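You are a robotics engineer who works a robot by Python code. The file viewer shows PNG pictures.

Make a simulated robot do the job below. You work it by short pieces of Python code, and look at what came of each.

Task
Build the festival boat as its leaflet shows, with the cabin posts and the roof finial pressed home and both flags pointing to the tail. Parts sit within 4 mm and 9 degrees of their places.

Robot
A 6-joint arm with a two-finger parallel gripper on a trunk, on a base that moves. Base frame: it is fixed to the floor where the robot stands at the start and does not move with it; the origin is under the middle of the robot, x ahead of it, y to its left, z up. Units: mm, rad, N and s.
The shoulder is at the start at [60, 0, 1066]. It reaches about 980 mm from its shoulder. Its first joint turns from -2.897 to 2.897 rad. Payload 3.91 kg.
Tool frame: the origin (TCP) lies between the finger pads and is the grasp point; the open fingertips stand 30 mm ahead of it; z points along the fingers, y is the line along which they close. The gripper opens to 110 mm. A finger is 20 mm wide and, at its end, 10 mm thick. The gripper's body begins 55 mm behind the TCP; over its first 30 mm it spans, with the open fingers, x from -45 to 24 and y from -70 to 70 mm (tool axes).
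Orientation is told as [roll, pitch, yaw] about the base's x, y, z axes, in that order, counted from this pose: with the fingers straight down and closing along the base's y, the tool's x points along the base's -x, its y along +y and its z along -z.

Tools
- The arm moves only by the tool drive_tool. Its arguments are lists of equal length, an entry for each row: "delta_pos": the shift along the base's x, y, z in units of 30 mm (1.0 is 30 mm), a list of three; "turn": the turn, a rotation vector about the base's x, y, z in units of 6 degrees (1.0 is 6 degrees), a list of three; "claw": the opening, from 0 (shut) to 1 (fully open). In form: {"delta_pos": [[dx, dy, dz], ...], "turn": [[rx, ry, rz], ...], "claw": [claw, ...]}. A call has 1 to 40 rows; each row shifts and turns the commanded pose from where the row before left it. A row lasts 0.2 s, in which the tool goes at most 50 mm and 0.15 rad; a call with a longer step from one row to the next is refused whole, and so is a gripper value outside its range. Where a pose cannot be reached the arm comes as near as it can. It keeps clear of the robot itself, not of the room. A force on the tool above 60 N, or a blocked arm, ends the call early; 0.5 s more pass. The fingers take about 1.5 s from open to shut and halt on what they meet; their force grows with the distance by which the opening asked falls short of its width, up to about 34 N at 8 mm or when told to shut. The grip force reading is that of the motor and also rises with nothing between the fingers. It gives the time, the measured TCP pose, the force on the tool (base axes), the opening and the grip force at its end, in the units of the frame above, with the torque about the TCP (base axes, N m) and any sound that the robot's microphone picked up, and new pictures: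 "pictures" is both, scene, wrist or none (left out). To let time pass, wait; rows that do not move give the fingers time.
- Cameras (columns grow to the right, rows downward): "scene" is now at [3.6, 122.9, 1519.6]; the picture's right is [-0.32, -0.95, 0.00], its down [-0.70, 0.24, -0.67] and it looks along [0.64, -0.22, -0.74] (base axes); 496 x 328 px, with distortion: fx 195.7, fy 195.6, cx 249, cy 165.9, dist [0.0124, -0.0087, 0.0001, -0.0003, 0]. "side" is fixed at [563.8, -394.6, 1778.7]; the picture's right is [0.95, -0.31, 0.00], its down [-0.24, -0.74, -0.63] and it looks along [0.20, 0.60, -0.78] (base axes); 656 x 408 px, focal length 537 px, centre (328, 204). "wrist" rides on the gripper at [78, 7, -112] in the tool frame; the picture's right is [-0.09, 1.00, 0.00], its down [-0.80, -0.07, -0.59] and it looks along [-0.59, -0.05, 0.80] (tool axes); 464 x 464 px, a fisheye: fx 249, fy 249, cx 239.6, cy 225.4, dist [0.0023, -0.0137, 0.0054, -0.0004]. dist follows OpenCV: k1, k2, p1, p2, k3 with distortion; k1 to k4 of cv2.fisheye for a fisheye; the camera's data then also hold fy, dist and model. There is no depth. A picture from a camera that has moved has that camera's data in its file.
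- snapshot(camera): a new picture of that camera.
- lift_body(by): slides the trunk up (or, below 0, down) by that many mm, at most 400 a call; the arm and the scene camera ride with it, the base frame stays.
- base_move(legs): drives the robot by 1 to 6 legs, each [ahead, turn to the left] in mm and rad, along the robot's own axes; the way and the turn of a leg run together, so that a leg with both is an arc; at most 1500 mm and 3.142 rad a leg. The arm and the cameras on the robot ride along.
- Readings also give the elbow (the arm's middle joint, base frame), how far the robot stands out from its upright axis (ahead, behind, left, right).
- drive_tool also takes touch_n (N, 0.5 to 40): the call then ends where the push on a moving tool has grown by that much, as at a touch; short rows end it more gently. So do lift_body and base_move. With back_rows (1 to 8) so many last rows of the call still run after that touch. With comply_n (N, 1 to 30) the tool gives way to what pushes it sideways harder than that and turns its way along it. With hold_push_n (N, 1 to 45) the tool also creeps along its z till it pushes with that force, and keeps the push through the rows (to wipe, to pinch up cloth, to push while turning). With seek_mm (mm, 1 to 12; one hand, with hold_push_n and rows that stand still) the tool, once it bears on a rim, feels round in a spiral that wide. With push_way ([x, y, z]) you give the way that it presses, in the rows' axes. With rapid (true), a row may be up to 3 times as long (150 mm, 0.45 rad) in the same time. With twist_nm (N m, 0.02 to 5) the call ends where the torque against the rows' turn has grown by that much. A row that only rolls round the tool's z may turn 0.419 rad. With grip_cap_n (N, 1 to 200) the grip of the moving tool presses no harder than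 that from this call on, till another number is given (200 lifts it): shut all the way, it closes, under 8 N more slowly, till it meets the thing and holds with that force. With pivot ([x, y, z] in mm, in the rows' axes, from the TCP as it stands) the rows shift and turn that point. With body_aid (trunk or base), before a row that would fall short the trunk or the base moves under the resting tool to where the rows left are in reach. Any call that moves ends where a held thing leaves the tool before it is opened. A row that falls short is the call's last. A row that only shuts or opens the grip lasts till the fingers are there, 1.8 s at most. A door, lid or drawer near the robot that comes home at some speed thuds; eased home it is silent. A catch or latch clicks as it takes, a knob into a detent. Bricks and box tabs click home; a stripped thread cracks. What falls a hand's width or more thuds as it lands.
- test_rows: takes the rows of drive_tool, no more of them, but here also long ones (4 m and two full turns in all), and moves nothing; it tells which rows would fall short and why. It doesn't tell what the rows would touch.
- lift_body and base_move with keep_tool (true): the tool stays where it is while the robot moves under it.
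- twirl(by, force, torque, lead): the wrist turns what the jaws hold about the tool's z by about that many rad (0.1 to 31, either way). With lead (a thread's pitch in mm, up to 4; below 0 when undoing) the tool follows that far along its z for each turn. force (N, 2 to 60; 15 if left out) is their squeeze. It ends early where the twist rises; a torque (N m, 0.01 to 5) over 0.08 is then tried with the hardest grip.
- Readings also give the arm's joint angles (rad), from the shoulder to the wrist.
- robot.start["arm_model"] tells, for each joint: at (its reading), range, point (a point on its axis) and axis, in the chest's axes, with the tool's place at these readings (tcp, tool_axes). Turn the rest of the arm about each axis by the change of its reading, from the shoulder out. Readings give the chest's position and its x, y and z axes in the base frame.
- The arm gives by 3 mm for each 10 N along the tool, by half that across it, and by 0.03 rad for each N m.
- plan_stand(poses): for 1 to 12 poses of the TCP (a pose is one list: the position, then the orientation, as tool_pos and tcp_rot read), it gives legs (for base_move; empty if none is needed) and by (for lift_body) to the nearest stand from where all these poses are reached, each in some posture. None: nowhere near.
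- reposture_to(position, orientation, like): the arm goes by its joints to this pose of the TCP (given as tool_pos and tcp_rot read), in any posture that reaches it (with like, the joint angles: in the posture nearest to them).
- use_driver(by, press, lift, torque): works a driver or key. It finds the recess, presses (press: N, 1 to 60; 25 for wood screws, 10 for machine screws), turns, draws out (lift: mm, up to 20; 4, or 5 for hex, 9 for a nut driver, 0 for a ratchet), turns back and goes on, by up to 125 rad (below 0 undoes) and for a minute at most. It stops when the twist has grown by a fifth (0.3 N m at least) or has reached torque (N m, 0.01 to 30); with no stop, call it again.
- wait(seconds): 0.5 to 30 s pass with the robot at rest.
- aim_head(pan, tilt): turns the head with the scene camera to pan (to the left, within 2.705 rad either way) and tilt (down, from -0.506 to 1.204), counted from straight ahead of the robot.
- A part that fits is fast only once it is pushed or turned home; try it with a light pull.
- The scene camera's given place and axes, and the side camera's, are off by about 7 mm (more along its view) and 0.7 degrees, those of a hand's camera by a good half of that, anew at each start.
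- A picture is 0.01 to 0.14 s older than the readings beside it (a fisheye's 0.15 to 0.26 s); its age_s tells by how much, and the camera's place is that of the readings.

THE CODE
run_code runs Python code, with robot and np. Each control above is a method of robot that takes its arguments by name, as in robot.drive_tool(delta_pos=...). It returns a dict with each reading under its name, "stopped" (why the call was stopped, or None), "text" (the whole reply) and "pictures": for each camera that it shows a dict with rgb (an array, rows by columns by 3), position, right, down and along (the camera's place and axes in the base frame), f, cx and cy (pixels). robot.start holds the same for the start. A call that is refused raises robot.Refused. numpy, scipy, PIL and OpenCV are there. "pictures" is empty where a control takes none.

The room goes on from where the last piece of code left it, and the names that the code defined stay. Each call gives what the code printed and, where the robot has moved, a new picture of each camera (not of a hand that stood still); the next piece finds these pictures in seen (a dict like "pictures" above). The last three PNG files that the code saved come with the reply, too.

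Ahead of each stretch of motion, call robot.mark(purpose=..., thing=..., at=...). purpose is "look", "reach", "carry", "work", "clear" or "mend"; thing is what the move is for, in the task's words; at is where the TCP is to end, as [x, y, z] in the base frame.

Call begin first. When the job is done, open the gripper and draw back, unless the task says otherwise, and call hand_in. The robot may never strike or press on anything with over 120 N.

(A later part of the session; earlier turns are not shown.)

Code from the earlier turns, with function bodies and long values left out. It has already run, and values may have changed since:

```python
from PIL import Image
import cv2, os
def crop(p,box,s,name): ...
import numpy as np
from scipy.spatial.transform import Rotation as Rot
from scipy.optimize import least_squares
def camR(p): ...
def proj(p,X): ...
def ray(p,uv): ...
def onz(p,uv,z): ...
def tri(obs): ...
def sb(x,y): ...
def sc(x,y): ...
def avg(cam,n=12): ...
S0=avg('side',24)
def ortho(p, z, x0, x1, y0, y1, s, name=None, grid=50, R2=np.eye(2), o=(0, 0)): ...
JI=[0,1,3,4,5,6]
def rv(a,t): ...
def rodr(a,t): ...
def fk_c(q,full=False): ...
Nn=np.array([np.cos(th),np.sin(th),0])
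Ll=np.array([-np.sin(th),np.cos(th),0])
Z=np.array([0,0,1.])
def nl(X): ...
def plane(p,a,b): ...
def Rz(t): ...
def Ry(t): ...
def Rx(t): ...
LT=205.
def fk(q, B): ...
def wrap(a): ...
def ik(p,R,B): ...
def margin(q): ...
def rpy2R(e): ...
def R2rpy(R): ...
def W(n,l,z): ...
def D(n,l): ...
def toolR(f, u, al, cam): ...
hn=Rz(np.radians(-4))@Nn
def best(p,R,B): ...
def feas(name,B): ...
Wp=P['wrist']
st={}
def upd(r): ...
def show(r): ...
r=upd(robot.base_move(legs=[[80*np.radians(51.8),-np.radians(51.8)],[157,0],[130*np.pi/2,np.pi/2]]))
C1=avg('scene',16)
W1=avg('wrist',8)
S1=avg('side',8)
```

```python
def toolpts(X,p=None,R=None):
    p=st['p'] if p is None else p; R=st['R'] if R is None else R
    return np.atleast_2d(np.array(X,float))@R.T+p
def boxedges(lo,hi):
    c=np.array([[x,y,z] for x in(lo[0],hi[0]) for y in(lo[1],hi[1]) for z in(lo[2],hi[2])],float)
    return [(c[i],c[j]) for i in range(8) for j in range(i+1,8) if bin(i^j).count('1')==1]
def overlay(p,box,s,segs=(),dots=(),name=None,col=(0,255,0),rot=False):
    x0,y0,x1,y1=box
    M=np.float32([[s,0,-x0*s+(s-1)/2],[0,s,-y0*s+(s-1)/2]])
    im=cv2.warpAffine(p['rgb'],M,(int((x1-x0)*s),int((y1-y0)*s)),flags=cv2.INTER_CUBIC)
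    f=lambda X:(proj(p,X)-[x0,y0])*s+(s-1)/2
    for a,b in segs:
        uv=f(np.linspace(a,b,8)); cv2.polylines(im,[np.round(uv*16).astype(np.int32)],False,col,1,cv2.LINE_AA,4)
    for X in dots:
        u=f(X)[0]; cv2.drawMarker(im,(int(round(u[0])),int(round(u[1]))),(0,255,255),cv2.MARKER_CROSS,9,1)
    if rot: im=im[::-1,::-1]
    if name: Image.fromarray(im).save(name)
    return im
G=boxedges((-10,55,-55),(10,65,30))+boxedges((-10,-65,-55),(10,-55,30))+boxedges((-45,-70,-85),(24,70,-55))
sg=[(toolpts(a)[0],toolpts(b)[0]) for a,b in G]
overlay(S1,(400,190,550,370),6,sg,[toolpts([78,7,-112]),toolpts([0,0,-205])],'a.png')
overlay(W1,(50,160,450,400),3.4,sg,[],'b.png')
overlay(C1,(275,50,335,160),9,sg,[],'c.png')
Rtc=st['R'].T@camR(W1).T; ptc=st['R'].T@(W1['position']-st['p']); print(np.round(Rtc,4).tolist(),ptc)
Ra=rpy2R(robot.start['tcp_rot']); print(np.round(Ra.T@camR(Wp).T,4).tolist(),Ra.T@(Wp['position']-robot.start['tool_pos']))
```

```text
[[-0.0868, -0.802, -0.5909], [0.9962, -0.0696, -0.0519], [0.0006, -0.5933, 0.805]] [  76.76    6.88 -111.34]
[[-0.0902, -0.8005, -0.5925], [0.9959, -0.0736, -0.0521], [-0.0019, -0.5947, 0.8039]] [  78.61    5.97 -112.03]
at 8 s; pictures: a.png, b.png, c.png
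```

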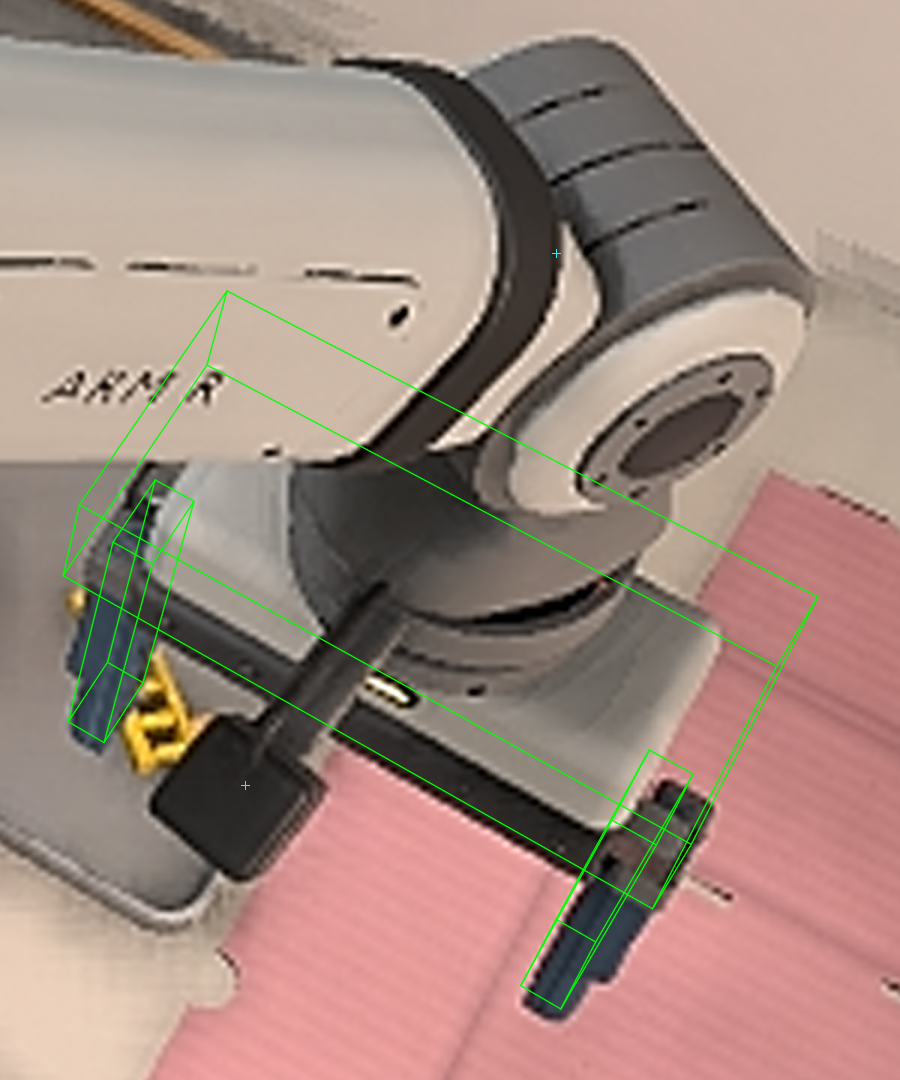

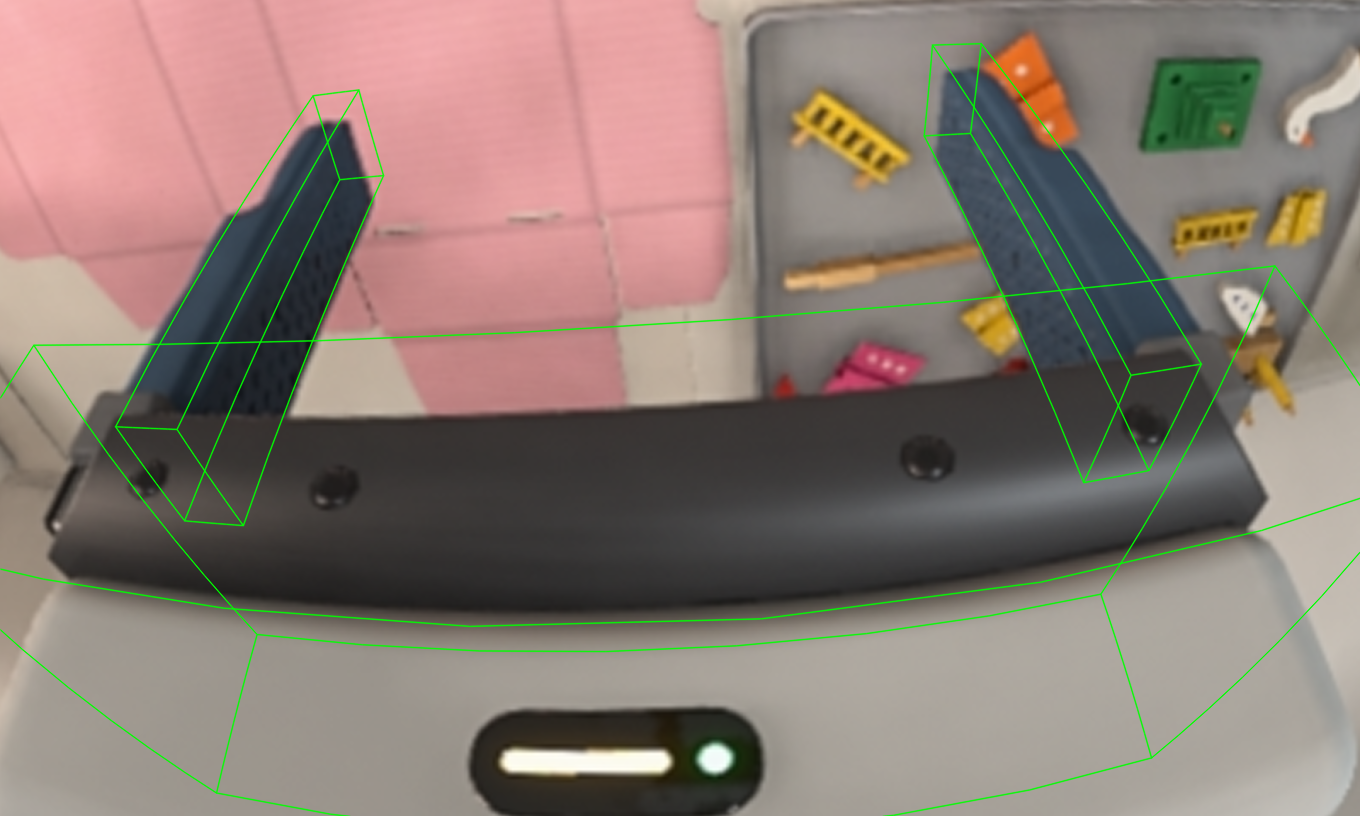

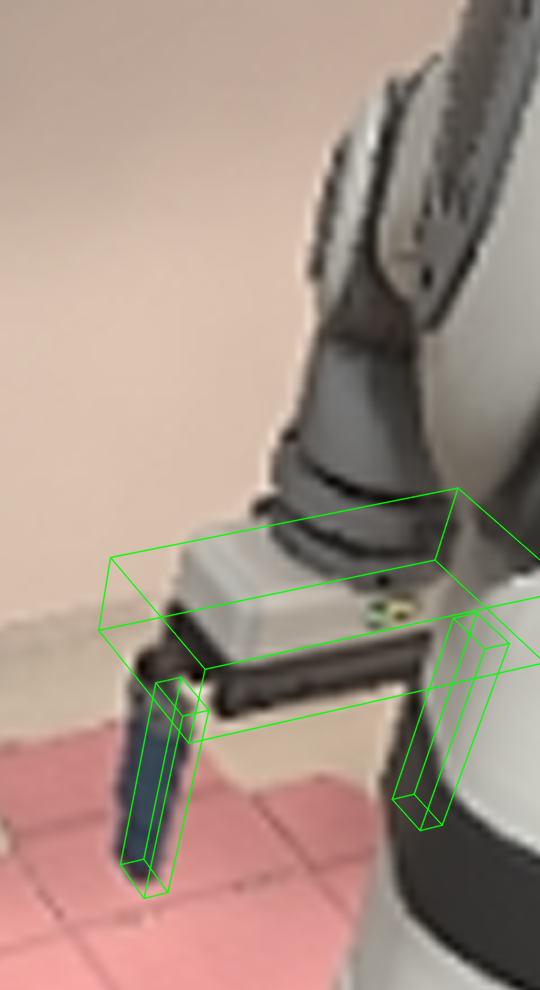

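```python
from scipy.spatial.transform import Slerp
from scipy.ndimage import gaussian_filter1d
ZT=824.  # tray floor, first guess
OBS={}
def addbox(name,c,h,R=None): OBS[name]=(np.array(c,float),np.array(h,float),np.c_[Nn,Ll,Z] if R is None else R)
addbox('table',W(735,-600,ZT-20),(300,1200,20)); addbox('wall',W(1130,-400,1200),(100,1500,800))
addbox('shelf',W(950,-400,1467),(150,1200,50)); addbox('leaflet',W(790,120,945),(90,208,128))
addbox('hull',W(542,-437,843),(50,175,20),Rz(np.radians(-4))@np.c_[Nn,Ll,Z])
addbox('rack',W(948,-250,832),(15,88,8))
for i,l in enumerate((-184,-228,-272,-316)): addbox('post%d'%i,W(948,l,860),(6,6,36))
def gridbox(lo,hi,d=8):
    g=[np.linspace(a,b,max(2,int(np.ceil((b-a)/d))+1)) for a,b in zip(lo,hi)]
    X=np.stack(np.meshgrid(*g,indexing='ij'),-1).reshape(-1,3)
    return X[np.any(np.isclose(X,lo)|np.isclose(X,hi),1)]
BODY=np.vstack([gridbox((-26,-62,-100),(24,62,-55)),gridbox((-45,-40,-100),(-26,40,-55)),gridbox((60,-13,-136),(100,27,-104)),gridbox((30,-5,-130),(70,15,-112))])
FING=np.vstack([gridbox((-10,0,8),(10,10,30),5),gridbox((-10,0,-45),(10,17,8),6),gridbox((-14,-3,-62),(14,16,-45))])
def sdbox(X,b):
    q=np.abs((X-b[0])@b[2])-b[1]; return np.linalg.norm(np.maximum(q,0),axis=1)+np.minimum(q.max(1),0)
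def clear(p,R,g,q=None,B=None,held=None,skip=(),skipf=()):
    F=np.vstack([FING+[0,g/2,0],(FING+[0,g/2,0])*[1,-1,1]])
    grp={'body':(BODY@R.T+p,0),'fing':(F@R.T+p,0),'neck':(p-np.outer([115,140,170],R[:,2]),38),'wrist':((p-LT*R[:,2])[None],55)}
    if q is not None:
        _,_,el,w=fk(q,B); grp['fore']=(np.linspace(el,w,9)[:-1],62)
    if held is not None: grp['held']=(held@R.T+p,0)
    out=[]
    for k,(X,r) in grp.items():
        for n,b in OBS.items():
            if n in skip or (k in('fing','held') and n in skipf): continue
            out.append((round(float(sdbox(X,b).min()-r),1),k,n))
    return sorted(out)
def ikn(p,R,qp,B):
    s=ik(p,R,B)
    if not s: return None
    s=[qp+wrap(q-qp) for q in s]; return min(s,key=lambda q:np.abs(q-qp).sum())
def ang(Ra,Rb): return np.linalg.norm(Rot.from_matrix(Rb@Ra.T).as_rotvec())
def dense(wps,blend=25):
    """wps: list of (p,R); rounded corners; arc length in mm (1 rad = 300 mm)"""
    Ps=[];Qs=[]
    for (p0,Ra),(p1,Rb) in zip(wps[:-1],wps[1:]):
        L=max(np.linalg.norm(p1-p0),300*ang(Ra,Rb)); n=max(2,int(L/1.)); t=np.linspace(0,1,n,endpoint=False)
        Ps.append(p0+np.outer(t,p1-p0)); Qs.append(Slerp([0,1],Rot.from_matrix([Ra,Rb]))(t).as_quat())
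    Ps.append(wps[-1][0][None]); Qs.append(Rot.from_matrix(wps[-1][1]).as_quat()[None])
    Ps=np.vstack(Ps); Qs=np.vstack(Qs)
    for i in range(1,len(Qs)):
        if Qs[i]@Qs[i-1]<0: Qs[i]*=-1
    if blend and len(wps)>2:
        A=np.c_[Ps,Qs]; m=min(int(blend*2),len(A)-1)
        A2=np.vstack([2*A[0]-A[m:0:-1],A,2*A[-1]-A[-2:-m-2:-1]]); A2=gaussian_filter1d(A2,blend/2,axis=0,truncate=4,mode='nearest')[m:m+len(A)]
        A2[0]=A[0];A2[-1]=A[-1]; Ps,Qs=A2[:,:3],A2[:,3:]
    return Ps,Rot.from_quat(Qs).as_matrix()
def timed(Ps,Rs,q0,B,v=40,w=.13,acc=14,qmax=.2,vend=None):
    qs=[q0]
    for p,R in zip(Ps[1:],Rs[1:]):
        q=ikn(p,R,qs[-1],B)
        if q is None: raise ValueError('out of reach at %s'%nl(p))
        qs.append(q)
    qs=np.array(qs); qs[0]=qs[1]
    dp=np.linalg.norm(np.diff(Ps,axis=0),axis=1); dr=np.linalg.norm((Rot.from_matrix(Rs[1:])*Rot.from_matrix(Rs[:-1]).inv()).as_rotvec(),axis=1); dq=np.abs(np.diff(qs,axis=0)).max(1)
    ds=np.maximum(np.maximum(dp,dr*v/w),np.maximum(dq*v/qmax,1e-6)); s=np.r_[0,np.cumsum(ds)]; L=s[-1]
    sm=(s[1:]+s[:-1])/2; vv=np.minimum(v,np.minimum(np.sqrt(2*acc*sm),np.sqrt(2*acc*.7*(L-sm))))
    t=np.r_[0,np.cumsum(ds/vv)]; n=max(1,int(np.ceil(t[-1]))); tk=np.linspace(0,t[-1],n+1)
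    idx=np.interp(tk,t,np.arange(len(Ps)))
    P2=np.c_[[np.interp(idx,np.arange(len(Ps)),Ps[:,k]) for k in range(3)]].T
    R2=Slerp(np.arange(len(Ps)),Rot.from_matrix(Rs))(idx).as_matrix()
    return P2,R2,qs[np.round(idx).astype(int)]
def plan(wps,claw,blend=25,held=None,skip=(),skipf=(),start=None,B=None,verbose=True,**kw):
    p0,Ra,q0,g0=start if start is not None else (st['p'],st['R'],st['q'],st.get('claw',1.))
    B=st['B'] if B is None else B
    Ps,Rs=dense([(p0,Ra)]+list(wps),blend); P2,R2,qs=timed(Ps,Rs,q0,B,**kw); n=len(P2)-1
    cl=np.array([claw(i/n) for i in range(1,n+1)]) if callable(claw) else np.full(n,float(claw))
    rows=dict(delta_pos=(np.diff(P2,axis=0)/30).tolist(),turn=((Rot.from_matrix(R2[1:])*Rot.from_matrix(R2[:-1]).inv()).as_rotvec()/np.radians(6)).tolist(),claw=cl.tolist())
    cs={}
    for i in range(1,n+1):
        g=max(cl[i-1]*110,st['open'] if held is not None else 0)
        for d,k,o in clear(P2[i],R2[i],g,qs[i],B,held,skip,skipf)[:4]:
            if d<cs.get((k,o),(1e9,))[0]: cs[(k,o)]=(d,i)
    mg=min(margin(q) for q in qs); cs=sorted((v[0],k,v[1]) for k,v in cs.items())
    if verbose: print('rows',n,'joint margin %.2f'%mg,'min|q5| %.2f'%np.abs(qs[:,4]).min(),'q end',qs[-1],'clear',cs[:4])
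    return dict(rows=rows,end=(P2[-1],R2[-1],qs[-1],cl[-1]),n=n,margin=mg,clear=cs,qs=qs,P=P2,R=R2)
LOG=[]
def go(pl,test=True,**kw):
    rows=pl['rows']; n=pl['n']
    for a in range(0,n,40):
        part={k:v[a:a+40] for k,v in rows.items()}
        r=upd(robot.drive_tool(**part,**kw)); st['claw']=part['claw'][-1]; LOG.append(r)
        if r['stopped']: break
    show(r); e=pl['end']; print('   off target nlz',nl(st['p']-e[0])[0],'deg %.2f'%np.degrees(ang(st['R'],e[1]))); return r
def test(pl):
    t=robot.test_rows(**{k:v[:40] for k,v in pl['rows'].items()}); print(t['text'])
al=np.radians(42); u=D(.55,-.83)
for cam in (-1,1):
    Rp=toolR(Z,u,al,cam); pp=W(720,-195,ZT+7)-30*Rp[:,2]
    Rq=toolR(hn,Z,al,cam); pq=W(531,-588,885)-30*Rq[:,2]
    print(cam,ik(pp,Rp,st['B']),ik(pq,Rq,st['B']))
    print(clear(pp,Rp,45)[:3],clear(pq,Rq,30)[:3])
```

```text
-1 [array([-0.11,  0.91,  1.61,  0.7 ,  1.15,  0.6 ]), array([-0.11,  0.91,  1.61, -2.44, -1.15, -2.54])] [array([ 0.41,  0.75,  1.82, -0.27,  1.38,  2.94]), array([ 0.41,  0.75,  1.82,  2.87, -1.38, -0.2 ])]
[(0.3, 'fing', 'table'), (40.1, 'body', 'table'), (76.8, 'neck', 'table')] [(14.6, 'fing', 'hull'), (53.6, 'fing', 'table'), (67.5, 'body', 'hull')]
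1 [array([-0.11,  0.91,  1.61,  0.7 ,  1.15, -2.54]), array([-0.11,  0.91,  1.61, -2.44, -1.15,  0.6 ])] [array([ 0.41,  0.75,  1.82, -0.27,  1.38, -0.2 ]), array([ 0.41,  0.75,  1.82,  2.87, -1.38,  2.94])]
[(0.3, 'fing', 'table'), (39.7, 'body', 'table'), (76.8, 'neck', 'table')] [(14.6, 'fing', 'hull'), (53.6, 'fing', 'table'), (62.4, 'body', 'hull')]
at 8 s; pictures: none, as the robot has not moved
```

```python
VIEWS={'W0':(Wp,robot.start),'W1':(W1,r)}
def look(name,n=4):
    v=avg('wrist',n); VIEWS[name]=(v,st['r']); return v
Rp=toolR(Z,u,al,-1); pp=W(720,-195,ZT+7)-30*Rp[:,2]
Rm=Slerp([0,1],Rot.from_matrix([st['R'],Rp]))(.5).as_matrix()
pm=W(790,-400,1010)
pl=plan([(pm,Rm)],1.0); test(pl)
robot.mark(purpose='reach',thing='swan head',at=pp.tolist())
r=go(pl); W2=look('W2')
crop(W2,(0,0,464,300),3,'a.png')
```

```text
rows 11 joint margin 0.62 min|q5| 1.04 q end [0.1  0.7  1.38 0.22 1.38 0.29] clear [(114.7, ('fore', 'shelf'), 8), (126.8, ('wrist', 'shelf'), 6), (128.8, ('wrist', 'wall'), 11), (148.7, ('fing', 'table'), 11)]
every row is in reach
stop: None | t 10.7 nl [ 791.25 -400.85 1010.  ] F(nlz) [0.2 0.1 1.2] M [0.01, 0.02, 0.0] open 110.0 grip 0.1 q [0.1  0.7  1.37 0.22 1.38 0.29]
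    joints allow a turn about the tool's z of: [2.618, -3.316]
   off target nlz [ 1.25 -0.85  0.  ] deg 0.10
at 11 s; pictures: scene, wrist, side, a.png
```

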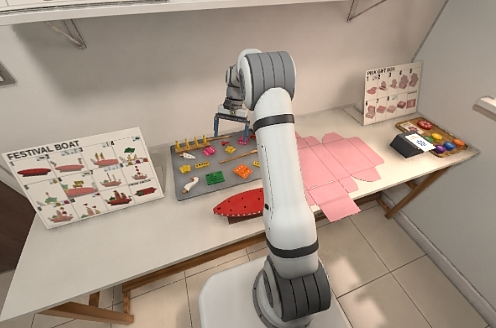

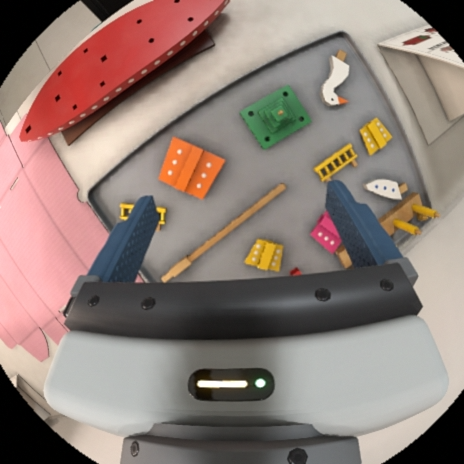

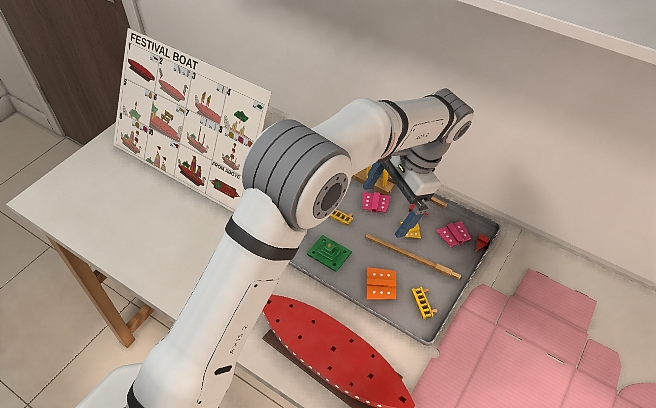

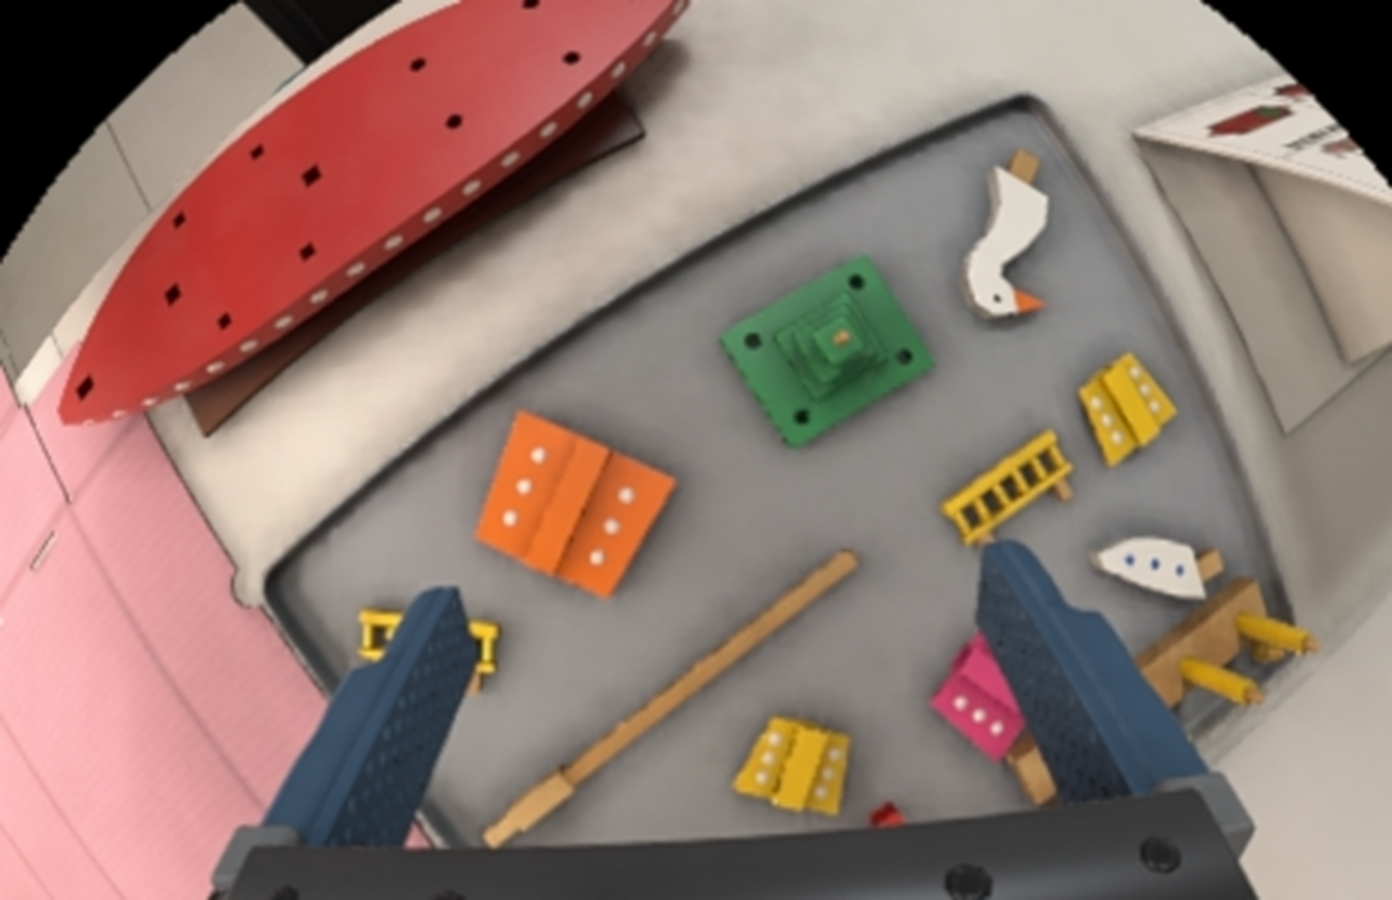

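```python
def ramp(a,b,t0=0,t1=1): return lambda t: float(a+(b-a)*np.clip((t-t0)/(t1-t0),0,1))
pl=plan([(pp+45*Z,Rp)],ramp(1,.5,0,.8)); 
r=go(pl); W3=look('W3')
crop(W3,(0,0,464,300),3,'a.png')
crop(W2,(370,170,450,250),12,'b.png')
```

```text
rows 9 joint margin 0.63 min|q5| 1.20 q end [-0.11  0.82  1.62  0.68  1.2   0.65] clear [(45.3, ('fing', 'table'), 9), (80.1, ('fing', 'leaflet'), 9), (85.1, ('body', 'table'), 9), (97.6, ('fing', 'hull'), 7)]
stop: None | t 13.2 nl [ 728.59 -211.57  898.2 ] F(nlz) [ 0.76  0.16 -0.2 ] M [0.02, -0.03, -0.01] open 54.9 grip 0.0 q [-0.11  0.82  1.62  0.68  1.19  0.65]
    joints allow a turn about the tool's z of: [2.269, -3.665]
   off target nlz [-2.5   0.16 -0.09] deg 0.28
at 13 s; pictures: scene, wrist, side, a.png, b.png
```

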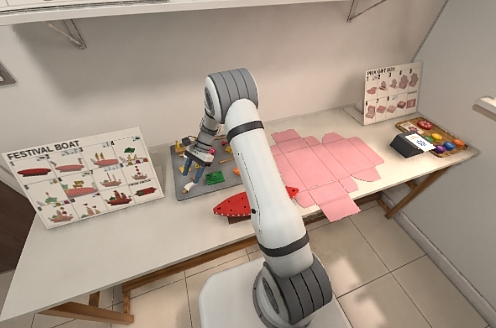

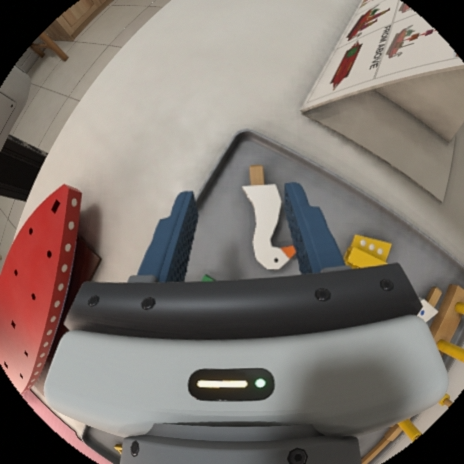

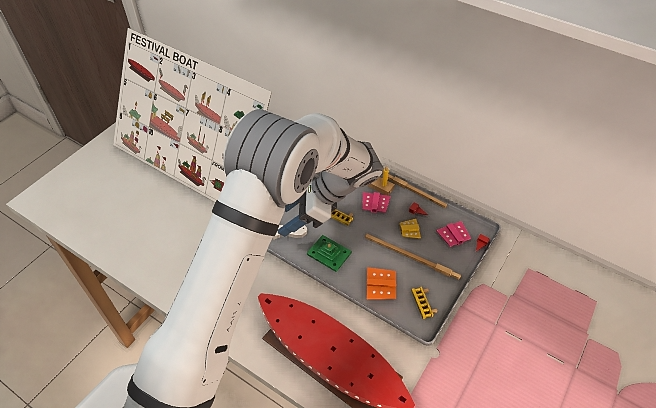

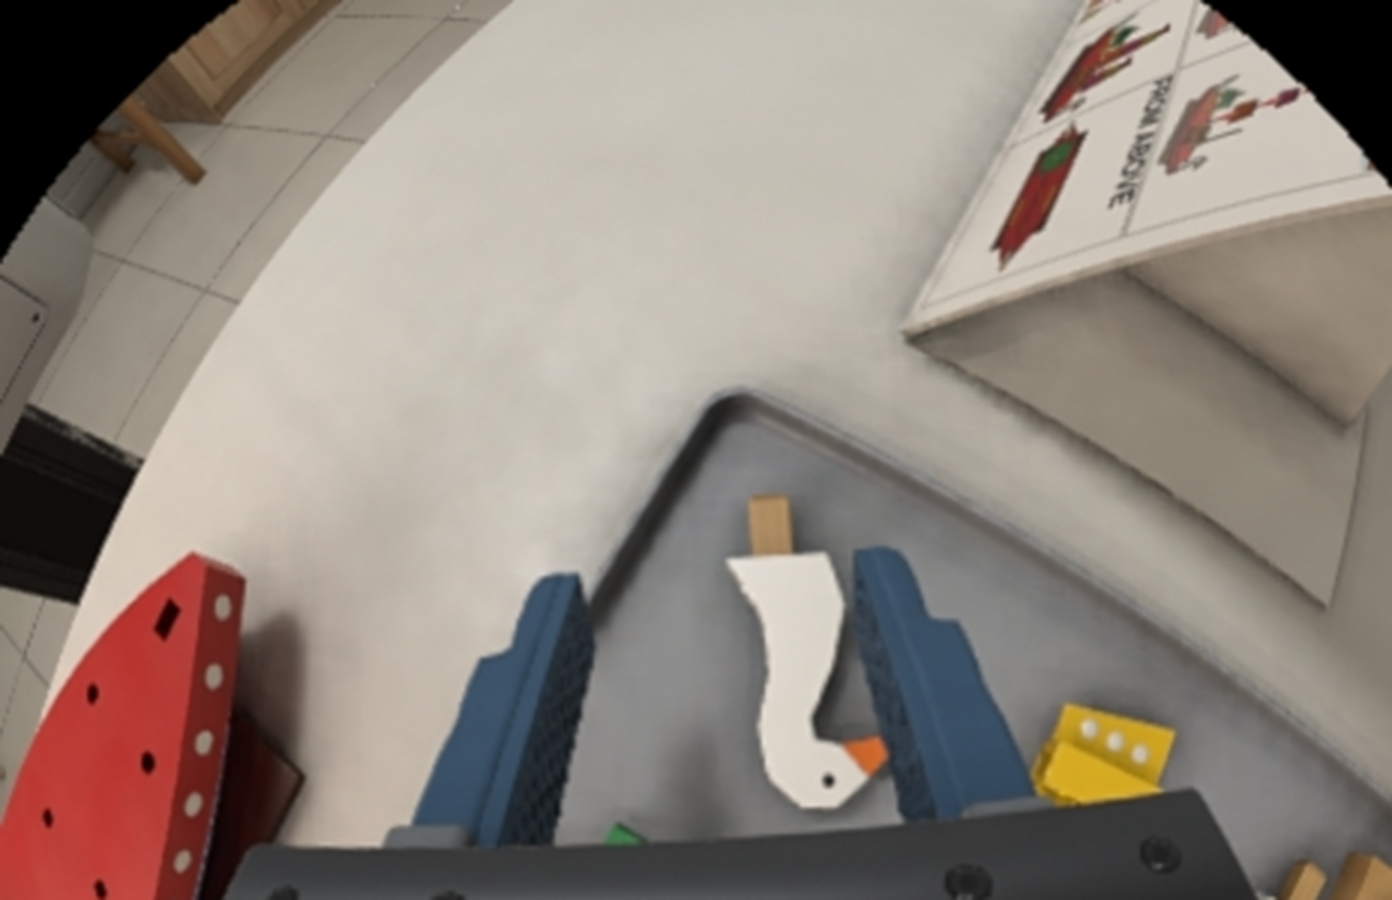

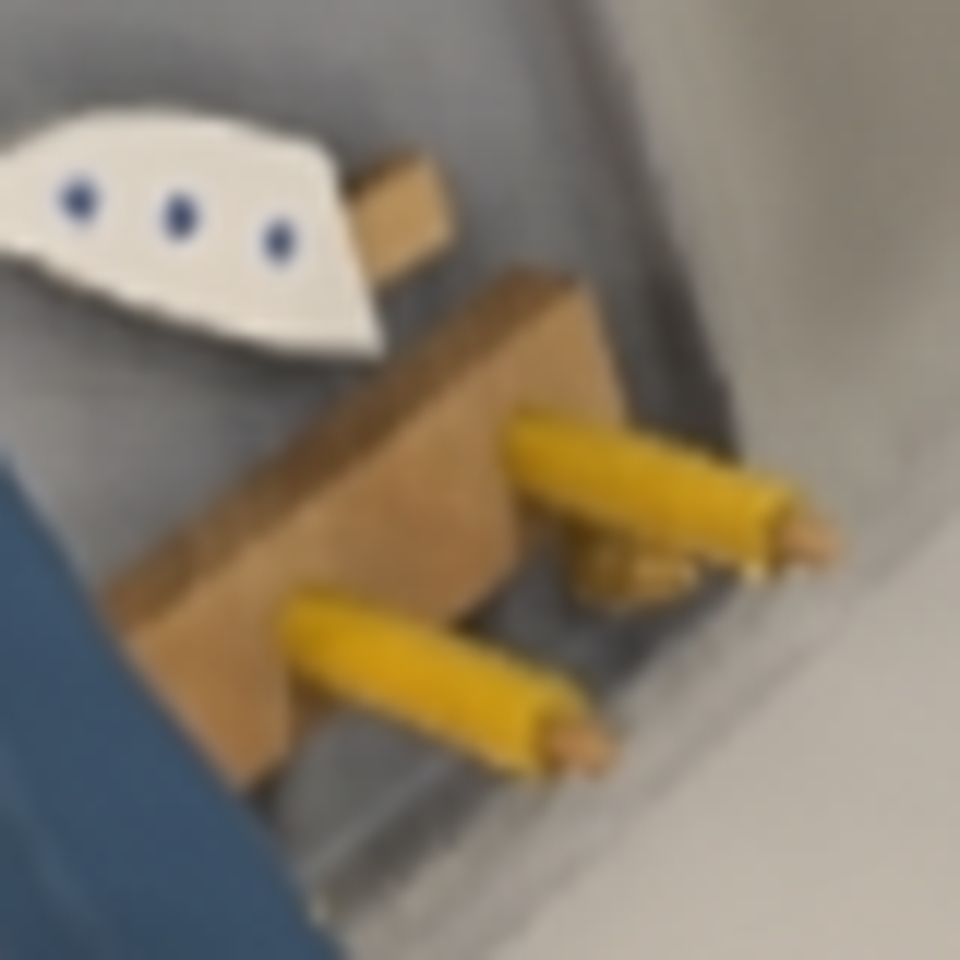

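```python
rel=[]
for k,(v,r_) in VIEWS.items():
    p=np.array(r_['tool_pos']); R=rpy2R(r_['tcp_rot'])
    ax=np.array(r_['chest axes']); c=r_['chest position']; B=(c[0],c[1],np.arctan2(ax[0][1],ax[0][0]),c[2])
    pf,Rf,_,_=fk(np.array(r_['joint angles'])[JI],B)
    print(k,'cam in tool',R.T@(v['position']-p),np.degrees(Rot.from_matrix(R.T@camR(v).T).as_rotvec()),'| fk-tool',pf-p,np.degrees(Rot.from_matrix(Rf@R.T).as_rotvec()),'| cam in fk',Rf.T@(v['position']-pf),np.degrees(Rot.from_matrix(Rf.T@camR(v).T).as_rotvec()),np.array(B),r_['robot x, y, heading'])
def blob(v,uv,sign=-1,rad=4,ch=None,it=3):
    im=v.get('f32',v['rgb'].astype(np.float32)); g=im.mean(2) if ch is None else im[...,ch]
    u=np.array(uv,float)
    for _ in range(it):
        x0,y0=int(round(u[0])),int(round(u[1])); R_=int(rad+2)
        ys,xs=np.mgrid[y0-R_:y0+R_+1,x0-R_:x0+R_+1]; ys=np.clip(ys,0,g.shape[0]-1); xs=np.clip(xs,0,g.shape[1]-1)
        pt=g[ys,xs]*sign; d=np.hypot(xs-u[0],ys-u[1]); bg=np.median(pt[(d>rad-.5)&(d<rad+1)]); pk=pt[d<=rad*.7].max()
        w=np.clip((pt-bg)/(pk-bg+1e-6),.2,.7)-.2; w*=d<=rad
        u=np.array([(w*xs).sum(),(w*ys).sum()])/w.sum()
    return u
def z3(x,y): return ((x+.5)/3-.5,(y+.5)/3-.5)
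def w1(x,y): return (230+(x+.5)/5-.5,30+(y+.5)/5-.5)
def so(x,y,z=862): return proj(S0,W(660-y/3,-220-x/3,z))[0]
def so2(x,y): return proj(S0,W(1040-y/2.6,-110-x/2.6,832))[0]
OB=[]  # (view, point, uv)
def add(view,v,d,**kw):
    for n,uv in d.items(): OB.append((view,n,blob(v,uv,**kw)))
add('S0',S0,dict(ht=so(195,320),hpTF=so(322,270),hpTN=so(314,388),hpBF=so(484,281),hpBN=so(476,399),hm1=so(665,354),hm2=so(910,372),hrTF=so(722,261),hrBF=so(864,271),hrTN=so(708,455),hrBN=so(850,465),hb=so(1106,385)),ch=0,rad=5)
add('W1',W1,dict(ht=w1(1048,394),hpTF=w1(953,430),hpTN=w1(969,315),hpBF=w1(826,405),hpBN=w1(840,284),hm1=w1(660,316),hm2=w1(388,291),hrTF=w1(598,417),hrBF=w1(446,406),hrTN=w1(614,200),hrBN=w1(454,181)),ch=0,rad=5)
add('W1',W1,dict(hb=w1(144,286)),ch=0,rad=7)
add('W2',W2,dict(hpTF=z3(571,58),hpBF=z3(454,121),hpBN=z3(417,64),hm1=z3(311,175),hm2=z3(173,294),hrTF=z3(307,251),hrBF=z3(224,321),hrTN=z3(257,152),hrBN=z3(179,220),hb=z3(85,387)),ch=0,rad=5.5)
add('W3',W3,dict(hpTN=z3(92,692),hpTF=z3(148,762),hpBN=z3(48,817)),ch=0,rad=5); add('W3',W3,dict(ht=z3(168,618)),ch=0,rad=9)
add('W2',W2,dict(eye=z3(997,298)),rad=3); add('W3',W3,dict(eye=z3(828,780)),rad=4); add('S0',S0,dict(eye=so2(305,755)),rad=2.5); 
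add('W2',W2,dict(y1a=z3(1137,371),y1b=z3(1147,388),y1c=z3(1157,405)),sign=1,ch=2,rad=3); add('W3',W3,dict(y1a=z3(1089,728),y1b=z3(1114,740),y1c=z3(1139,753)),sign=1,ch=2,rad=4.5)
add('W2',W2,dict(t1=z3(1129,559),t2=z3(1155,564),t3=z3(1180,570)),ch=0,rad=3); add('S0',S0,dict(t1=so2(312,393),t2=so2(280,368),t3=so2(247,338)),ch=0,rad=2.7)
add('W2',W2,dict(oN1=z3(538,455),oN2=z3(524,486),oN3=z3(510,518),oF1=z3(626,495),oF2=z3(611,526),oF3=z3(597,557)),sign=1,ch=2,rad=4.5)
add('S0',S0,dict(oN1=so2(850,888),oN2=so2(883,869),oN3=so2(916,850),oF1=so2(796,794),oF2=so2(829,776),oF3=so2(862,757)),sign=1,ch=2,rad=3)
add('W1',W1,dict(oN1=w1(601,753),oF1=w1(641,837)),sign=1,ch=2,rad=3.5)
add('W2',W2,dict(rNL=z3(856,282),rNR=z3(752,341),rFL=z3(904,356),rFR=z3(801,416)),ch=1,rad=4.5)
add('W1',W1,dict(rNL=w1(932,765),rNR=w1(829,766),rFR=w1(809,853)),ch=1,rad=3)
add('S0',S0,dict(rNL=so2(446,858),rNR=so2(586,860),rFL=so2(450,756),rFR=so2(587,760)),ch=1,rad=3)
print(len(OB))
crop(W3,(150,170,330,260),8,'a.png'); crop(W2,(110,170,370,260),5.5,'b.png')
```

```text
W0 cam in tool [  78.61    5.97 -112.03] [-27.68 -30.13  91.65] | fk-tool [ 0.21 -1.55  0.2 ] [ 0.1   0.01 -0.06] | cam in fk [  78.84    7.63 -111.8 ] [-27.63 -30.2   91.56] [   0.7   -0.9    0.  1065.7] [-1.0, 0.5, -0.003]
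W1 cam in tool [  76.76    6.88 -111.34] [-27.52 -30.08  91.44] | fk-tool [ 0.11  0.35 -0.8 ] [-0.03  0.09  0.08] | cam in fk [  77.23    6.85 -112.01] [-27.56 -30.2   91.49] [ 360.2  -194.9     0.65 1065.9 ] [363.0, -194.2, 0.643]
W2 cam in tool [  77.39    7.36 -112.2 ] [-27.59 -30.17  91.48] | fk-tool [0.08 1.23 0.38] [-0.04 -0.    0.07] | cam in fk [  77.57    6.08 -111.84] [-27.63 -30.15  91.54] [ 360.5  -194.7     0.65 1065.9 ] [363.0, -194.2, 0.643]
W3 cam in tool [  77.49    7.18 -110.78] [-27.49 -30.12  91.38] | fk-tool [ 0.76  1.28 -0.04] [ 0.08 -0.04  0.09] | cam in fk [  77.7     5.91 -110.61] [-27.45 -30.15  91.5 ] [ 360.4  -194.8     0.65 1065.9 ] [363.0, -194.2, 0.643]
78
at 13 s; pictures: a.png, b.png
```

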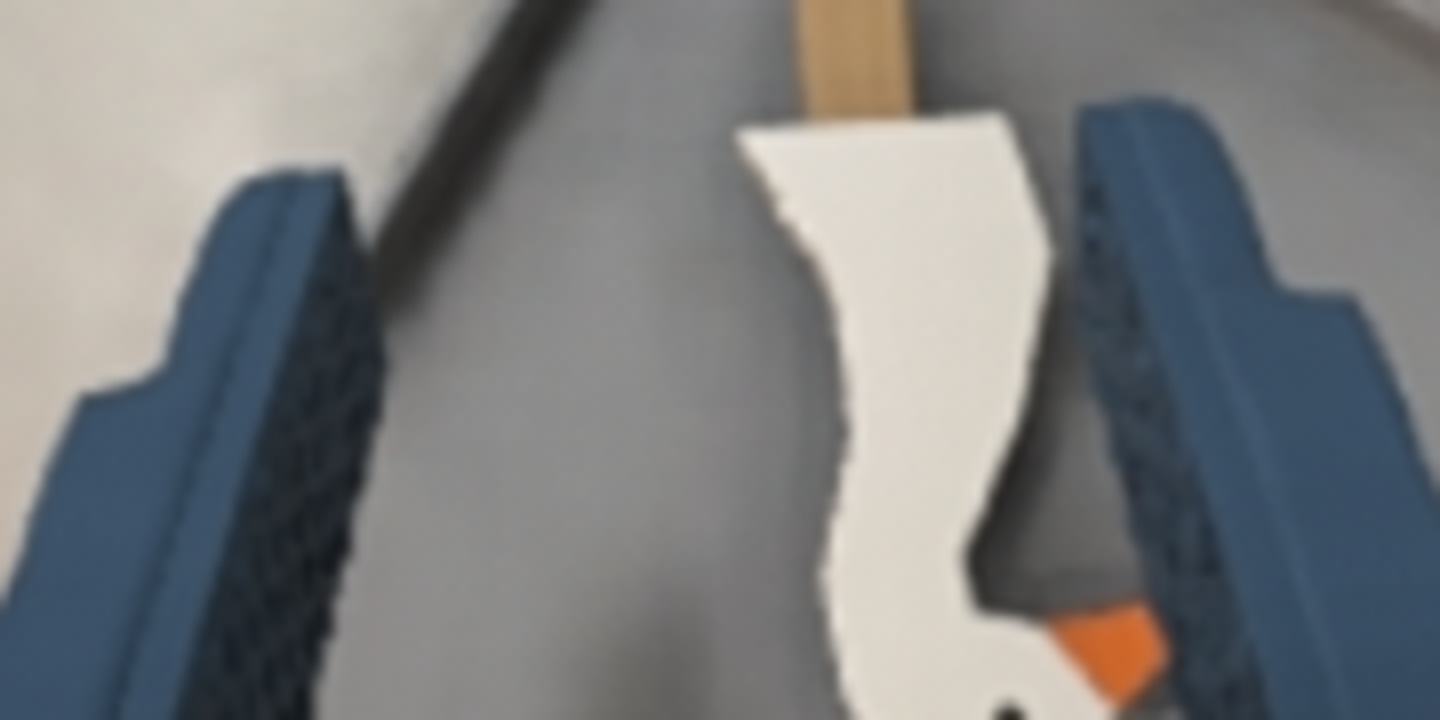

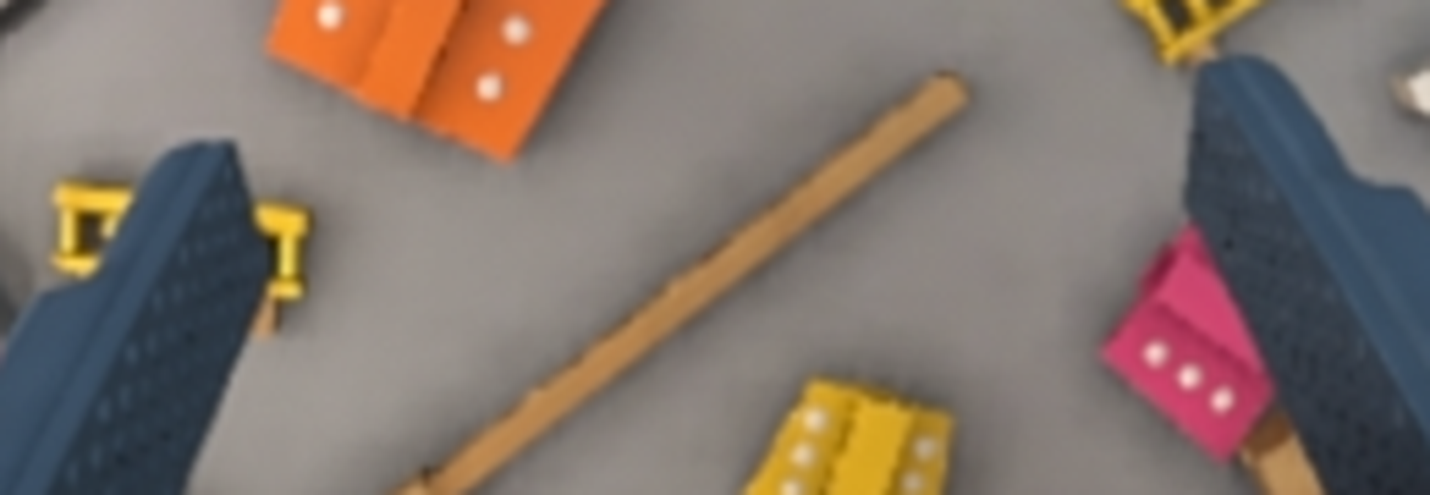

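```python
PN=np.array([77.7,6.85,-111.7]); RN=Rot.from_rotvec(np.radians([-27.57,-30.14,91.5])).as_matrix()  # nominal mount
BS=[]
def Bof(r_):
    ax=np.array(r_['chest axes']); c=r_['chest position']; return np.array([c[0],c[1],np.arctan2(ax[0][1],ax[0][0]),c[2]])
def Bmean(r_):
    b=Bof(r_); A=np.array([x for x in BS+[b] if np.abs((x-b)*[1,1,300,1]).max()<3]); return A.mean(0)
def fused(r_,v=None):
    p=np.array(r_['tool_pos'],float); R=rpy2R(r_['tcp_rot'])
    pf,Rf,_,_=fk(np.array(r_['joint angles'])[JI],Bmean(r_)); Ps=[p,pf]; Rs=[R,Rf]
    if v is not None:
        Rc=Rot.from_matrix(camR(v).T).as_matrix()@RN.T; Rs.append(Rc)
    Rm=Rot.from_matrix(Rs).mean().as_matrix()
    if v is not None: Ps.append(v['position']-Rm@PN)
    return np.mean(Ps,0),Rm
for k in ('W1','W2','W3'): BS.append(Bof(VIEWS[k][1]))
def mkcam(v,p,R):
    c=dict(v); c['position']=p; c['right'],c['down'],c['along']=R.T; return c
def cz(x,y,x0,y0,s): return (x0+(x+.5)/s-.5,y0+(y+.5)/s-.5)
FO=[(54.9,-1,1,cz(341,168,150,170,8)),(54.9,-1,-1,cz(385,355,150,170,8)),(54.9,1,1,cz(1080,106,150,170,8)),(54.9,1,-1,cz(1076,300,150,170,8)),
    (110,-1,1,cz(232,142,110,170,5.5)),(110,-1,-1,cz(272,268,110,170,5.5)),(110,1,1,cz(1200,65,110,170,5.5)),(110,1,-1,cz(1186,200,110,170,5.5))]
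def BA(fw=1.,verbose=True):
    global HE,PT,SC,VP
    vs=sorted({o[0] for o in OB if o[0]!='S0'}); ps=sorted({o[1] for o in OB})
    base={k:fused(VIEWS[k][1],VIEWS[k][0]) for k in vs}
    X0=[]
    for n in ps:
        ob=[(S0 if o[0]=='S0' else VIEWS[o[0]][0],o[2]) for o in OB if o[1]==n]
        X0.append(tri(ob)[0] if len(ob)>1 else onz(ob[0][0],ob[0][1],862)[0])
    def unpack(x):
        he=(PN+x[:3],Rot.from_rotvec(x[3:6]).as_matrix()@RN)
        cams={'S0':mkcam(S0,S0['position']+x[6:9],Rot.from_rotvec(x[9:12]).as_matrix()@camR(S0).T)}; vp={}
        for i,k in enumerate(vs):
            d=x[16+6*i:22+6*i]; p=base[k][0]+d[:3]; R=Rot.from_rotvec(d[3:]).as_matrix()@base[k][1]; vp[k]=(p,R)
            cams[k]=mkcam(VIEWS[k][0],p+R@he[0],R@he[1])
        return he,cams,dict(zip(ps,x[16+6*len(vs):].reshape(-1,3))),vp
    grp={k:[o for o in OB if o[0]==k] for k in ['S0']+vs}
    def res(x,parts=False):
        he,cams,pt,_=unpack(x)
        e=np.vstack([proj(cams[k],[pt[o[1]] for o in g])-[o[2] for o in g] for k,g in grp.items()])
        ct=mkcam(W1,he[0],he[1])
        ef=proj(ct,[(sx*x[12],sy*(g/2+x[15]),x[13]) for g,sy,sx,_ in FO])-[f[3] for f in FO]
        if parts: return e,ef
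        pr=[x[:3]/3,x[3:6]/.006,x[6:9]/7,x[9:12]/.012,[(x[12]-9.5)/1,(x[13]-30)/.5,x[15]/.3]]+[x[16+6*i:22+6*i]/[.4,.4,.4,.0007,.0007,.0007] for i in range(len(vs))]
        pr.append([(pt[n][2]-x[14])/.05 for n in ps if n[0]=='h'])
        return np.concatenate([e.ravel()/.25,ef.ravel()/.6*fw]+pr)
    x0=np.r_[np.zeros(12),9.5,30,862,0,np.zeros(6*len(vs)),np.ravel(X0)]
    s=least_squares(res,x0,loss='soft_l1',f_scale=2,x_scale='jac'); x=s.x
    HE,cams,PT,VP=unpack(x); SC=cams['S0']; e,ef=res(x,True)
    sd=np.sqrt(np.diag(np.linalg.inv(s.jac.T@s.jac)))
    if verbose:
        print('HE dpos',x[:3],'+-',sd[:3],'drot deg',np.degrees(x[3:6]),'+-',np.degrees(sd[3:6]),'side',x[6:9],np.degrees(x[9:12]),'finger w,zt,deck,dy',x[12:16],sd[12:16])
        print('rms',np.sqrt((e**2).mean()),'finger',ef.round(1).tolist())
        oo=[o for g in grp.values() for o in g]
        print('worst',[(oo[i][0],oo[i][1],e[i].round(1).tolist()) for i in np.argsort(-np.linalg.norm(e,axis=1))[:6]])
        print({k:x[16+6*i:19+6*i].round(1).tolist() for i,k in enumerate(vs)})
    return cams
BA(0); print(); CAMS=BA(1)
for n in PT: print(n,nl(PT[n])[0])
```

```text
HE dpos [ 1.17 -1.78  3.38] +- [1.31 1.96 2.61] drot deg [0.11 0.24 0.15] +- [0.1  0.14 0.15] side [-0.3  -2.2   5.38] [-0.01 -0.36  0.47] finger w,zt,deck,dy [  9.5   30.   852.69  -0.  ] [1.  0.5 2.8 0.3]
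rms 0.052924837078119895 finger [[6.5, -2.7], [6.0, -1.1], [1.6, -1.8], [1.9, -0.3], [6.3, -3.2], [6.1, -2.2], [0.5, -2.5], [0.5, -1.7]]
worst [('W1', 'oF1', [0.2, -0.1]), ('W2', 'y1a', [-0.1, -0.1]), ('S0', 'eye', [-0.0, -0.1]), ('W2', 'hpTF', [-0.1, -0.1]), ('W3', 'hpBN', [0.1, -0.0]), ('S0', 'rFL', [-0.1, -0.1])]
{'W1': [0.2, 0.1, 0.1], 'W2': [-0.4, -0.5, 0.1], 'W3': [0.2, 0.3, -0.2]}

HE dpos [-0.36  0.55  7.76] +- [0.63 0.28 0.9 ] drot deg [0.09 0.28 0.1 ] +- [0.08 0.13 0.1 ] side [-0.46  0.17  1.84] [-0.02 -0.33  0.52] finger w,zt,deck,dy [  8.85  29.84 848.12   0.49] [0.18 0.49 1.17 0.27]
rms 0.05352736809698517 finger [[0.6, 0.0], [0.2, 0.5], [-0.3, 0.5], [0.0, 0.9], [-0.1, -0.4], [-0.3, -0.6], [-0.1, -0.3], [-0.1, -0.6]]
worst [('W1', 'oF1', [0.2, -0.1]), ('S0', 'eye', [-0.0, -0.1]), ('W2', 'y1a', [-0.1, -0.1]), ('S0', 'rNL', [0.0, 0.1]), ('S0', 'rFR', [0.1, 0.1]), ('W2', 'hpTF', [-0.0, -0.1])]
{'W1': [0.1, 0.1, 0.1], 'W2': [-0.4, -0.4, 0.1], 'W3': [0.2, 0.2, -0.2]}
eye [ 761.72 -215.9   813.62]
hb [ 540.61 -587.61  848.11]
hm1 [ 549.87 -437.72  848.11]
hm2 [ 544.72 -520.67  848.11]
hpBF [ 573.76 -376.12  848.12]
hpBN [ 533.8  -373.53  848.12]
hpTF [ 577.1  -321.2   848.11]
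hpTN [ 537.15 -318.71  848.12]
hrBF [ 578.85 -504.64  848.12]
hrBN [ 513.01 -500.55  848.12]
hrTF [ 581.8  -456.69  848.11]
hrTN [ 515.93 -452.56  848.12]
ht [ 559.6  -278.1   848.12]
oF1 [ 750.04 -408.17  810.55]
oF2 [ 757.56 -421.02  810.55]
oF3 [ 765.05 -433.88  811.21]
oN1 [ 713.23 -429.62  810.54]
oN2 [ 720.88 -442.59  810.82]
oN3 [ 728.48 -455.51  810.87]
rFL [ 763.82 -270.71  810.05]
rFR [ 763.05 -325.58  809.65]
rNL [ 724.03 -270.24  809.61]
rNR [ 723.52 -325.08  810.02]
t1 [ 905.01 -216.59  811.94]
t2 [ 914.76 -203.98  812.78]
t3 [ 926.11 -191.04  813.22]
y1a [ 825.47 -163.73  812.08]
y1b [ 836.05 -162.55  810.54]
y1c [ 846.04 -161.73  810.55]
at 13 s; pictures: none, as the robot has not moved
```

```python
def local(v,o,ex,ey,xr,yr,s,name=None,grid=10,dots=(),segs=()):
    """plane picture: origin o, ex to the right, ey upward"""
    xs=np.arange(xr[0],xr[1],1/s); ys=np.arange(yr[1],yr[0],-1/s); X,Y=np.meshgrid(xs,ys)
    uv=proj(v,o+np.outer(X.ravel(),ex)+np.outer(Y.ravel(),ey)).astype(np.float32)
    im=cv2.remap(v['rgb'],uv[:,0].reshape(X.shape),uv[:,1].reshape(X.shape),cv2.INTER_CUBIC)
    f=lambda x,y:(int(round((x-xr[0])*s)),int(round((yr[1]-y)*s)))
    if grid:
        ov=im.copy()
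        gx=np.arange(np.ceil(xr[0]/grid)*grid,xr[1],grid); gy=np.arange(np.ceil(yr[0]/grid)*grid,yr[1],grid)
        for x in gx: cv2.line(ov,f(x,yr[0]),f(x,yr[1]),(0,255,255),1)
        for y in gy: cv2.line(ov,f(xr[0],y),f(xr[1],y),(0,255,255),1)
        im=cv2.addWeighted(im,.7,ov,.3,0)
        for x in gx: cv2.putText(im,'%g'%x,(f(x,0)[0]+2,12),0,.4,(0,0,255),1)
        for y in gy: cv2.putText(im,'%g'%y,(2,f(0,y)[1]-2),0,.4,(0,0,255),1)
    for d in dots: cv2.drawMarker(im,f(*d),(0,255,0),cv2.MARKER_CROSS,11,1)
    for a,b in segs: cv2.line(im,f(*a),f(*b),(0,255,0),1,cv2.LINE_AA)
    if name: Image.fromarray(im).save(name)
    return im
c3=CAMS['W3']
A_=onz(c3,[cz(735,130,150,170,8),cz(1003,111,150,170,8)],813.3); print(nl(A_),np.linalg.norm(A_[1]-A_[0]))
wv=(A_[0]-A_[1])/np.linalg.norm(A_[1]-A_[0]); u=np.cross(Z,wv); print('u',nl(u))
o=A_.mean(0)
im1=local(c3,o,wv,u,(-45,35),(-30,90),8); im2=local(CAMS['W2'],o,wv,u,(-45,35),(-30,90),8)
Image.fromarray(np.hstack([im1,im2])).save('a.png')
local(CAMS['W1'],PT['hb'],-np.cross(Z,hn),hn,(-100,30),(-45,45),9,'b.png');
```

```text
[[ 704.16 -174.09  813.3 ]
 [ 728.96 -157.72  813.3 ]] 29.71831132059178
u [[ 0.55 -0.83  0.  ]]
at 13 s; pictures: a.png, b.png
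```

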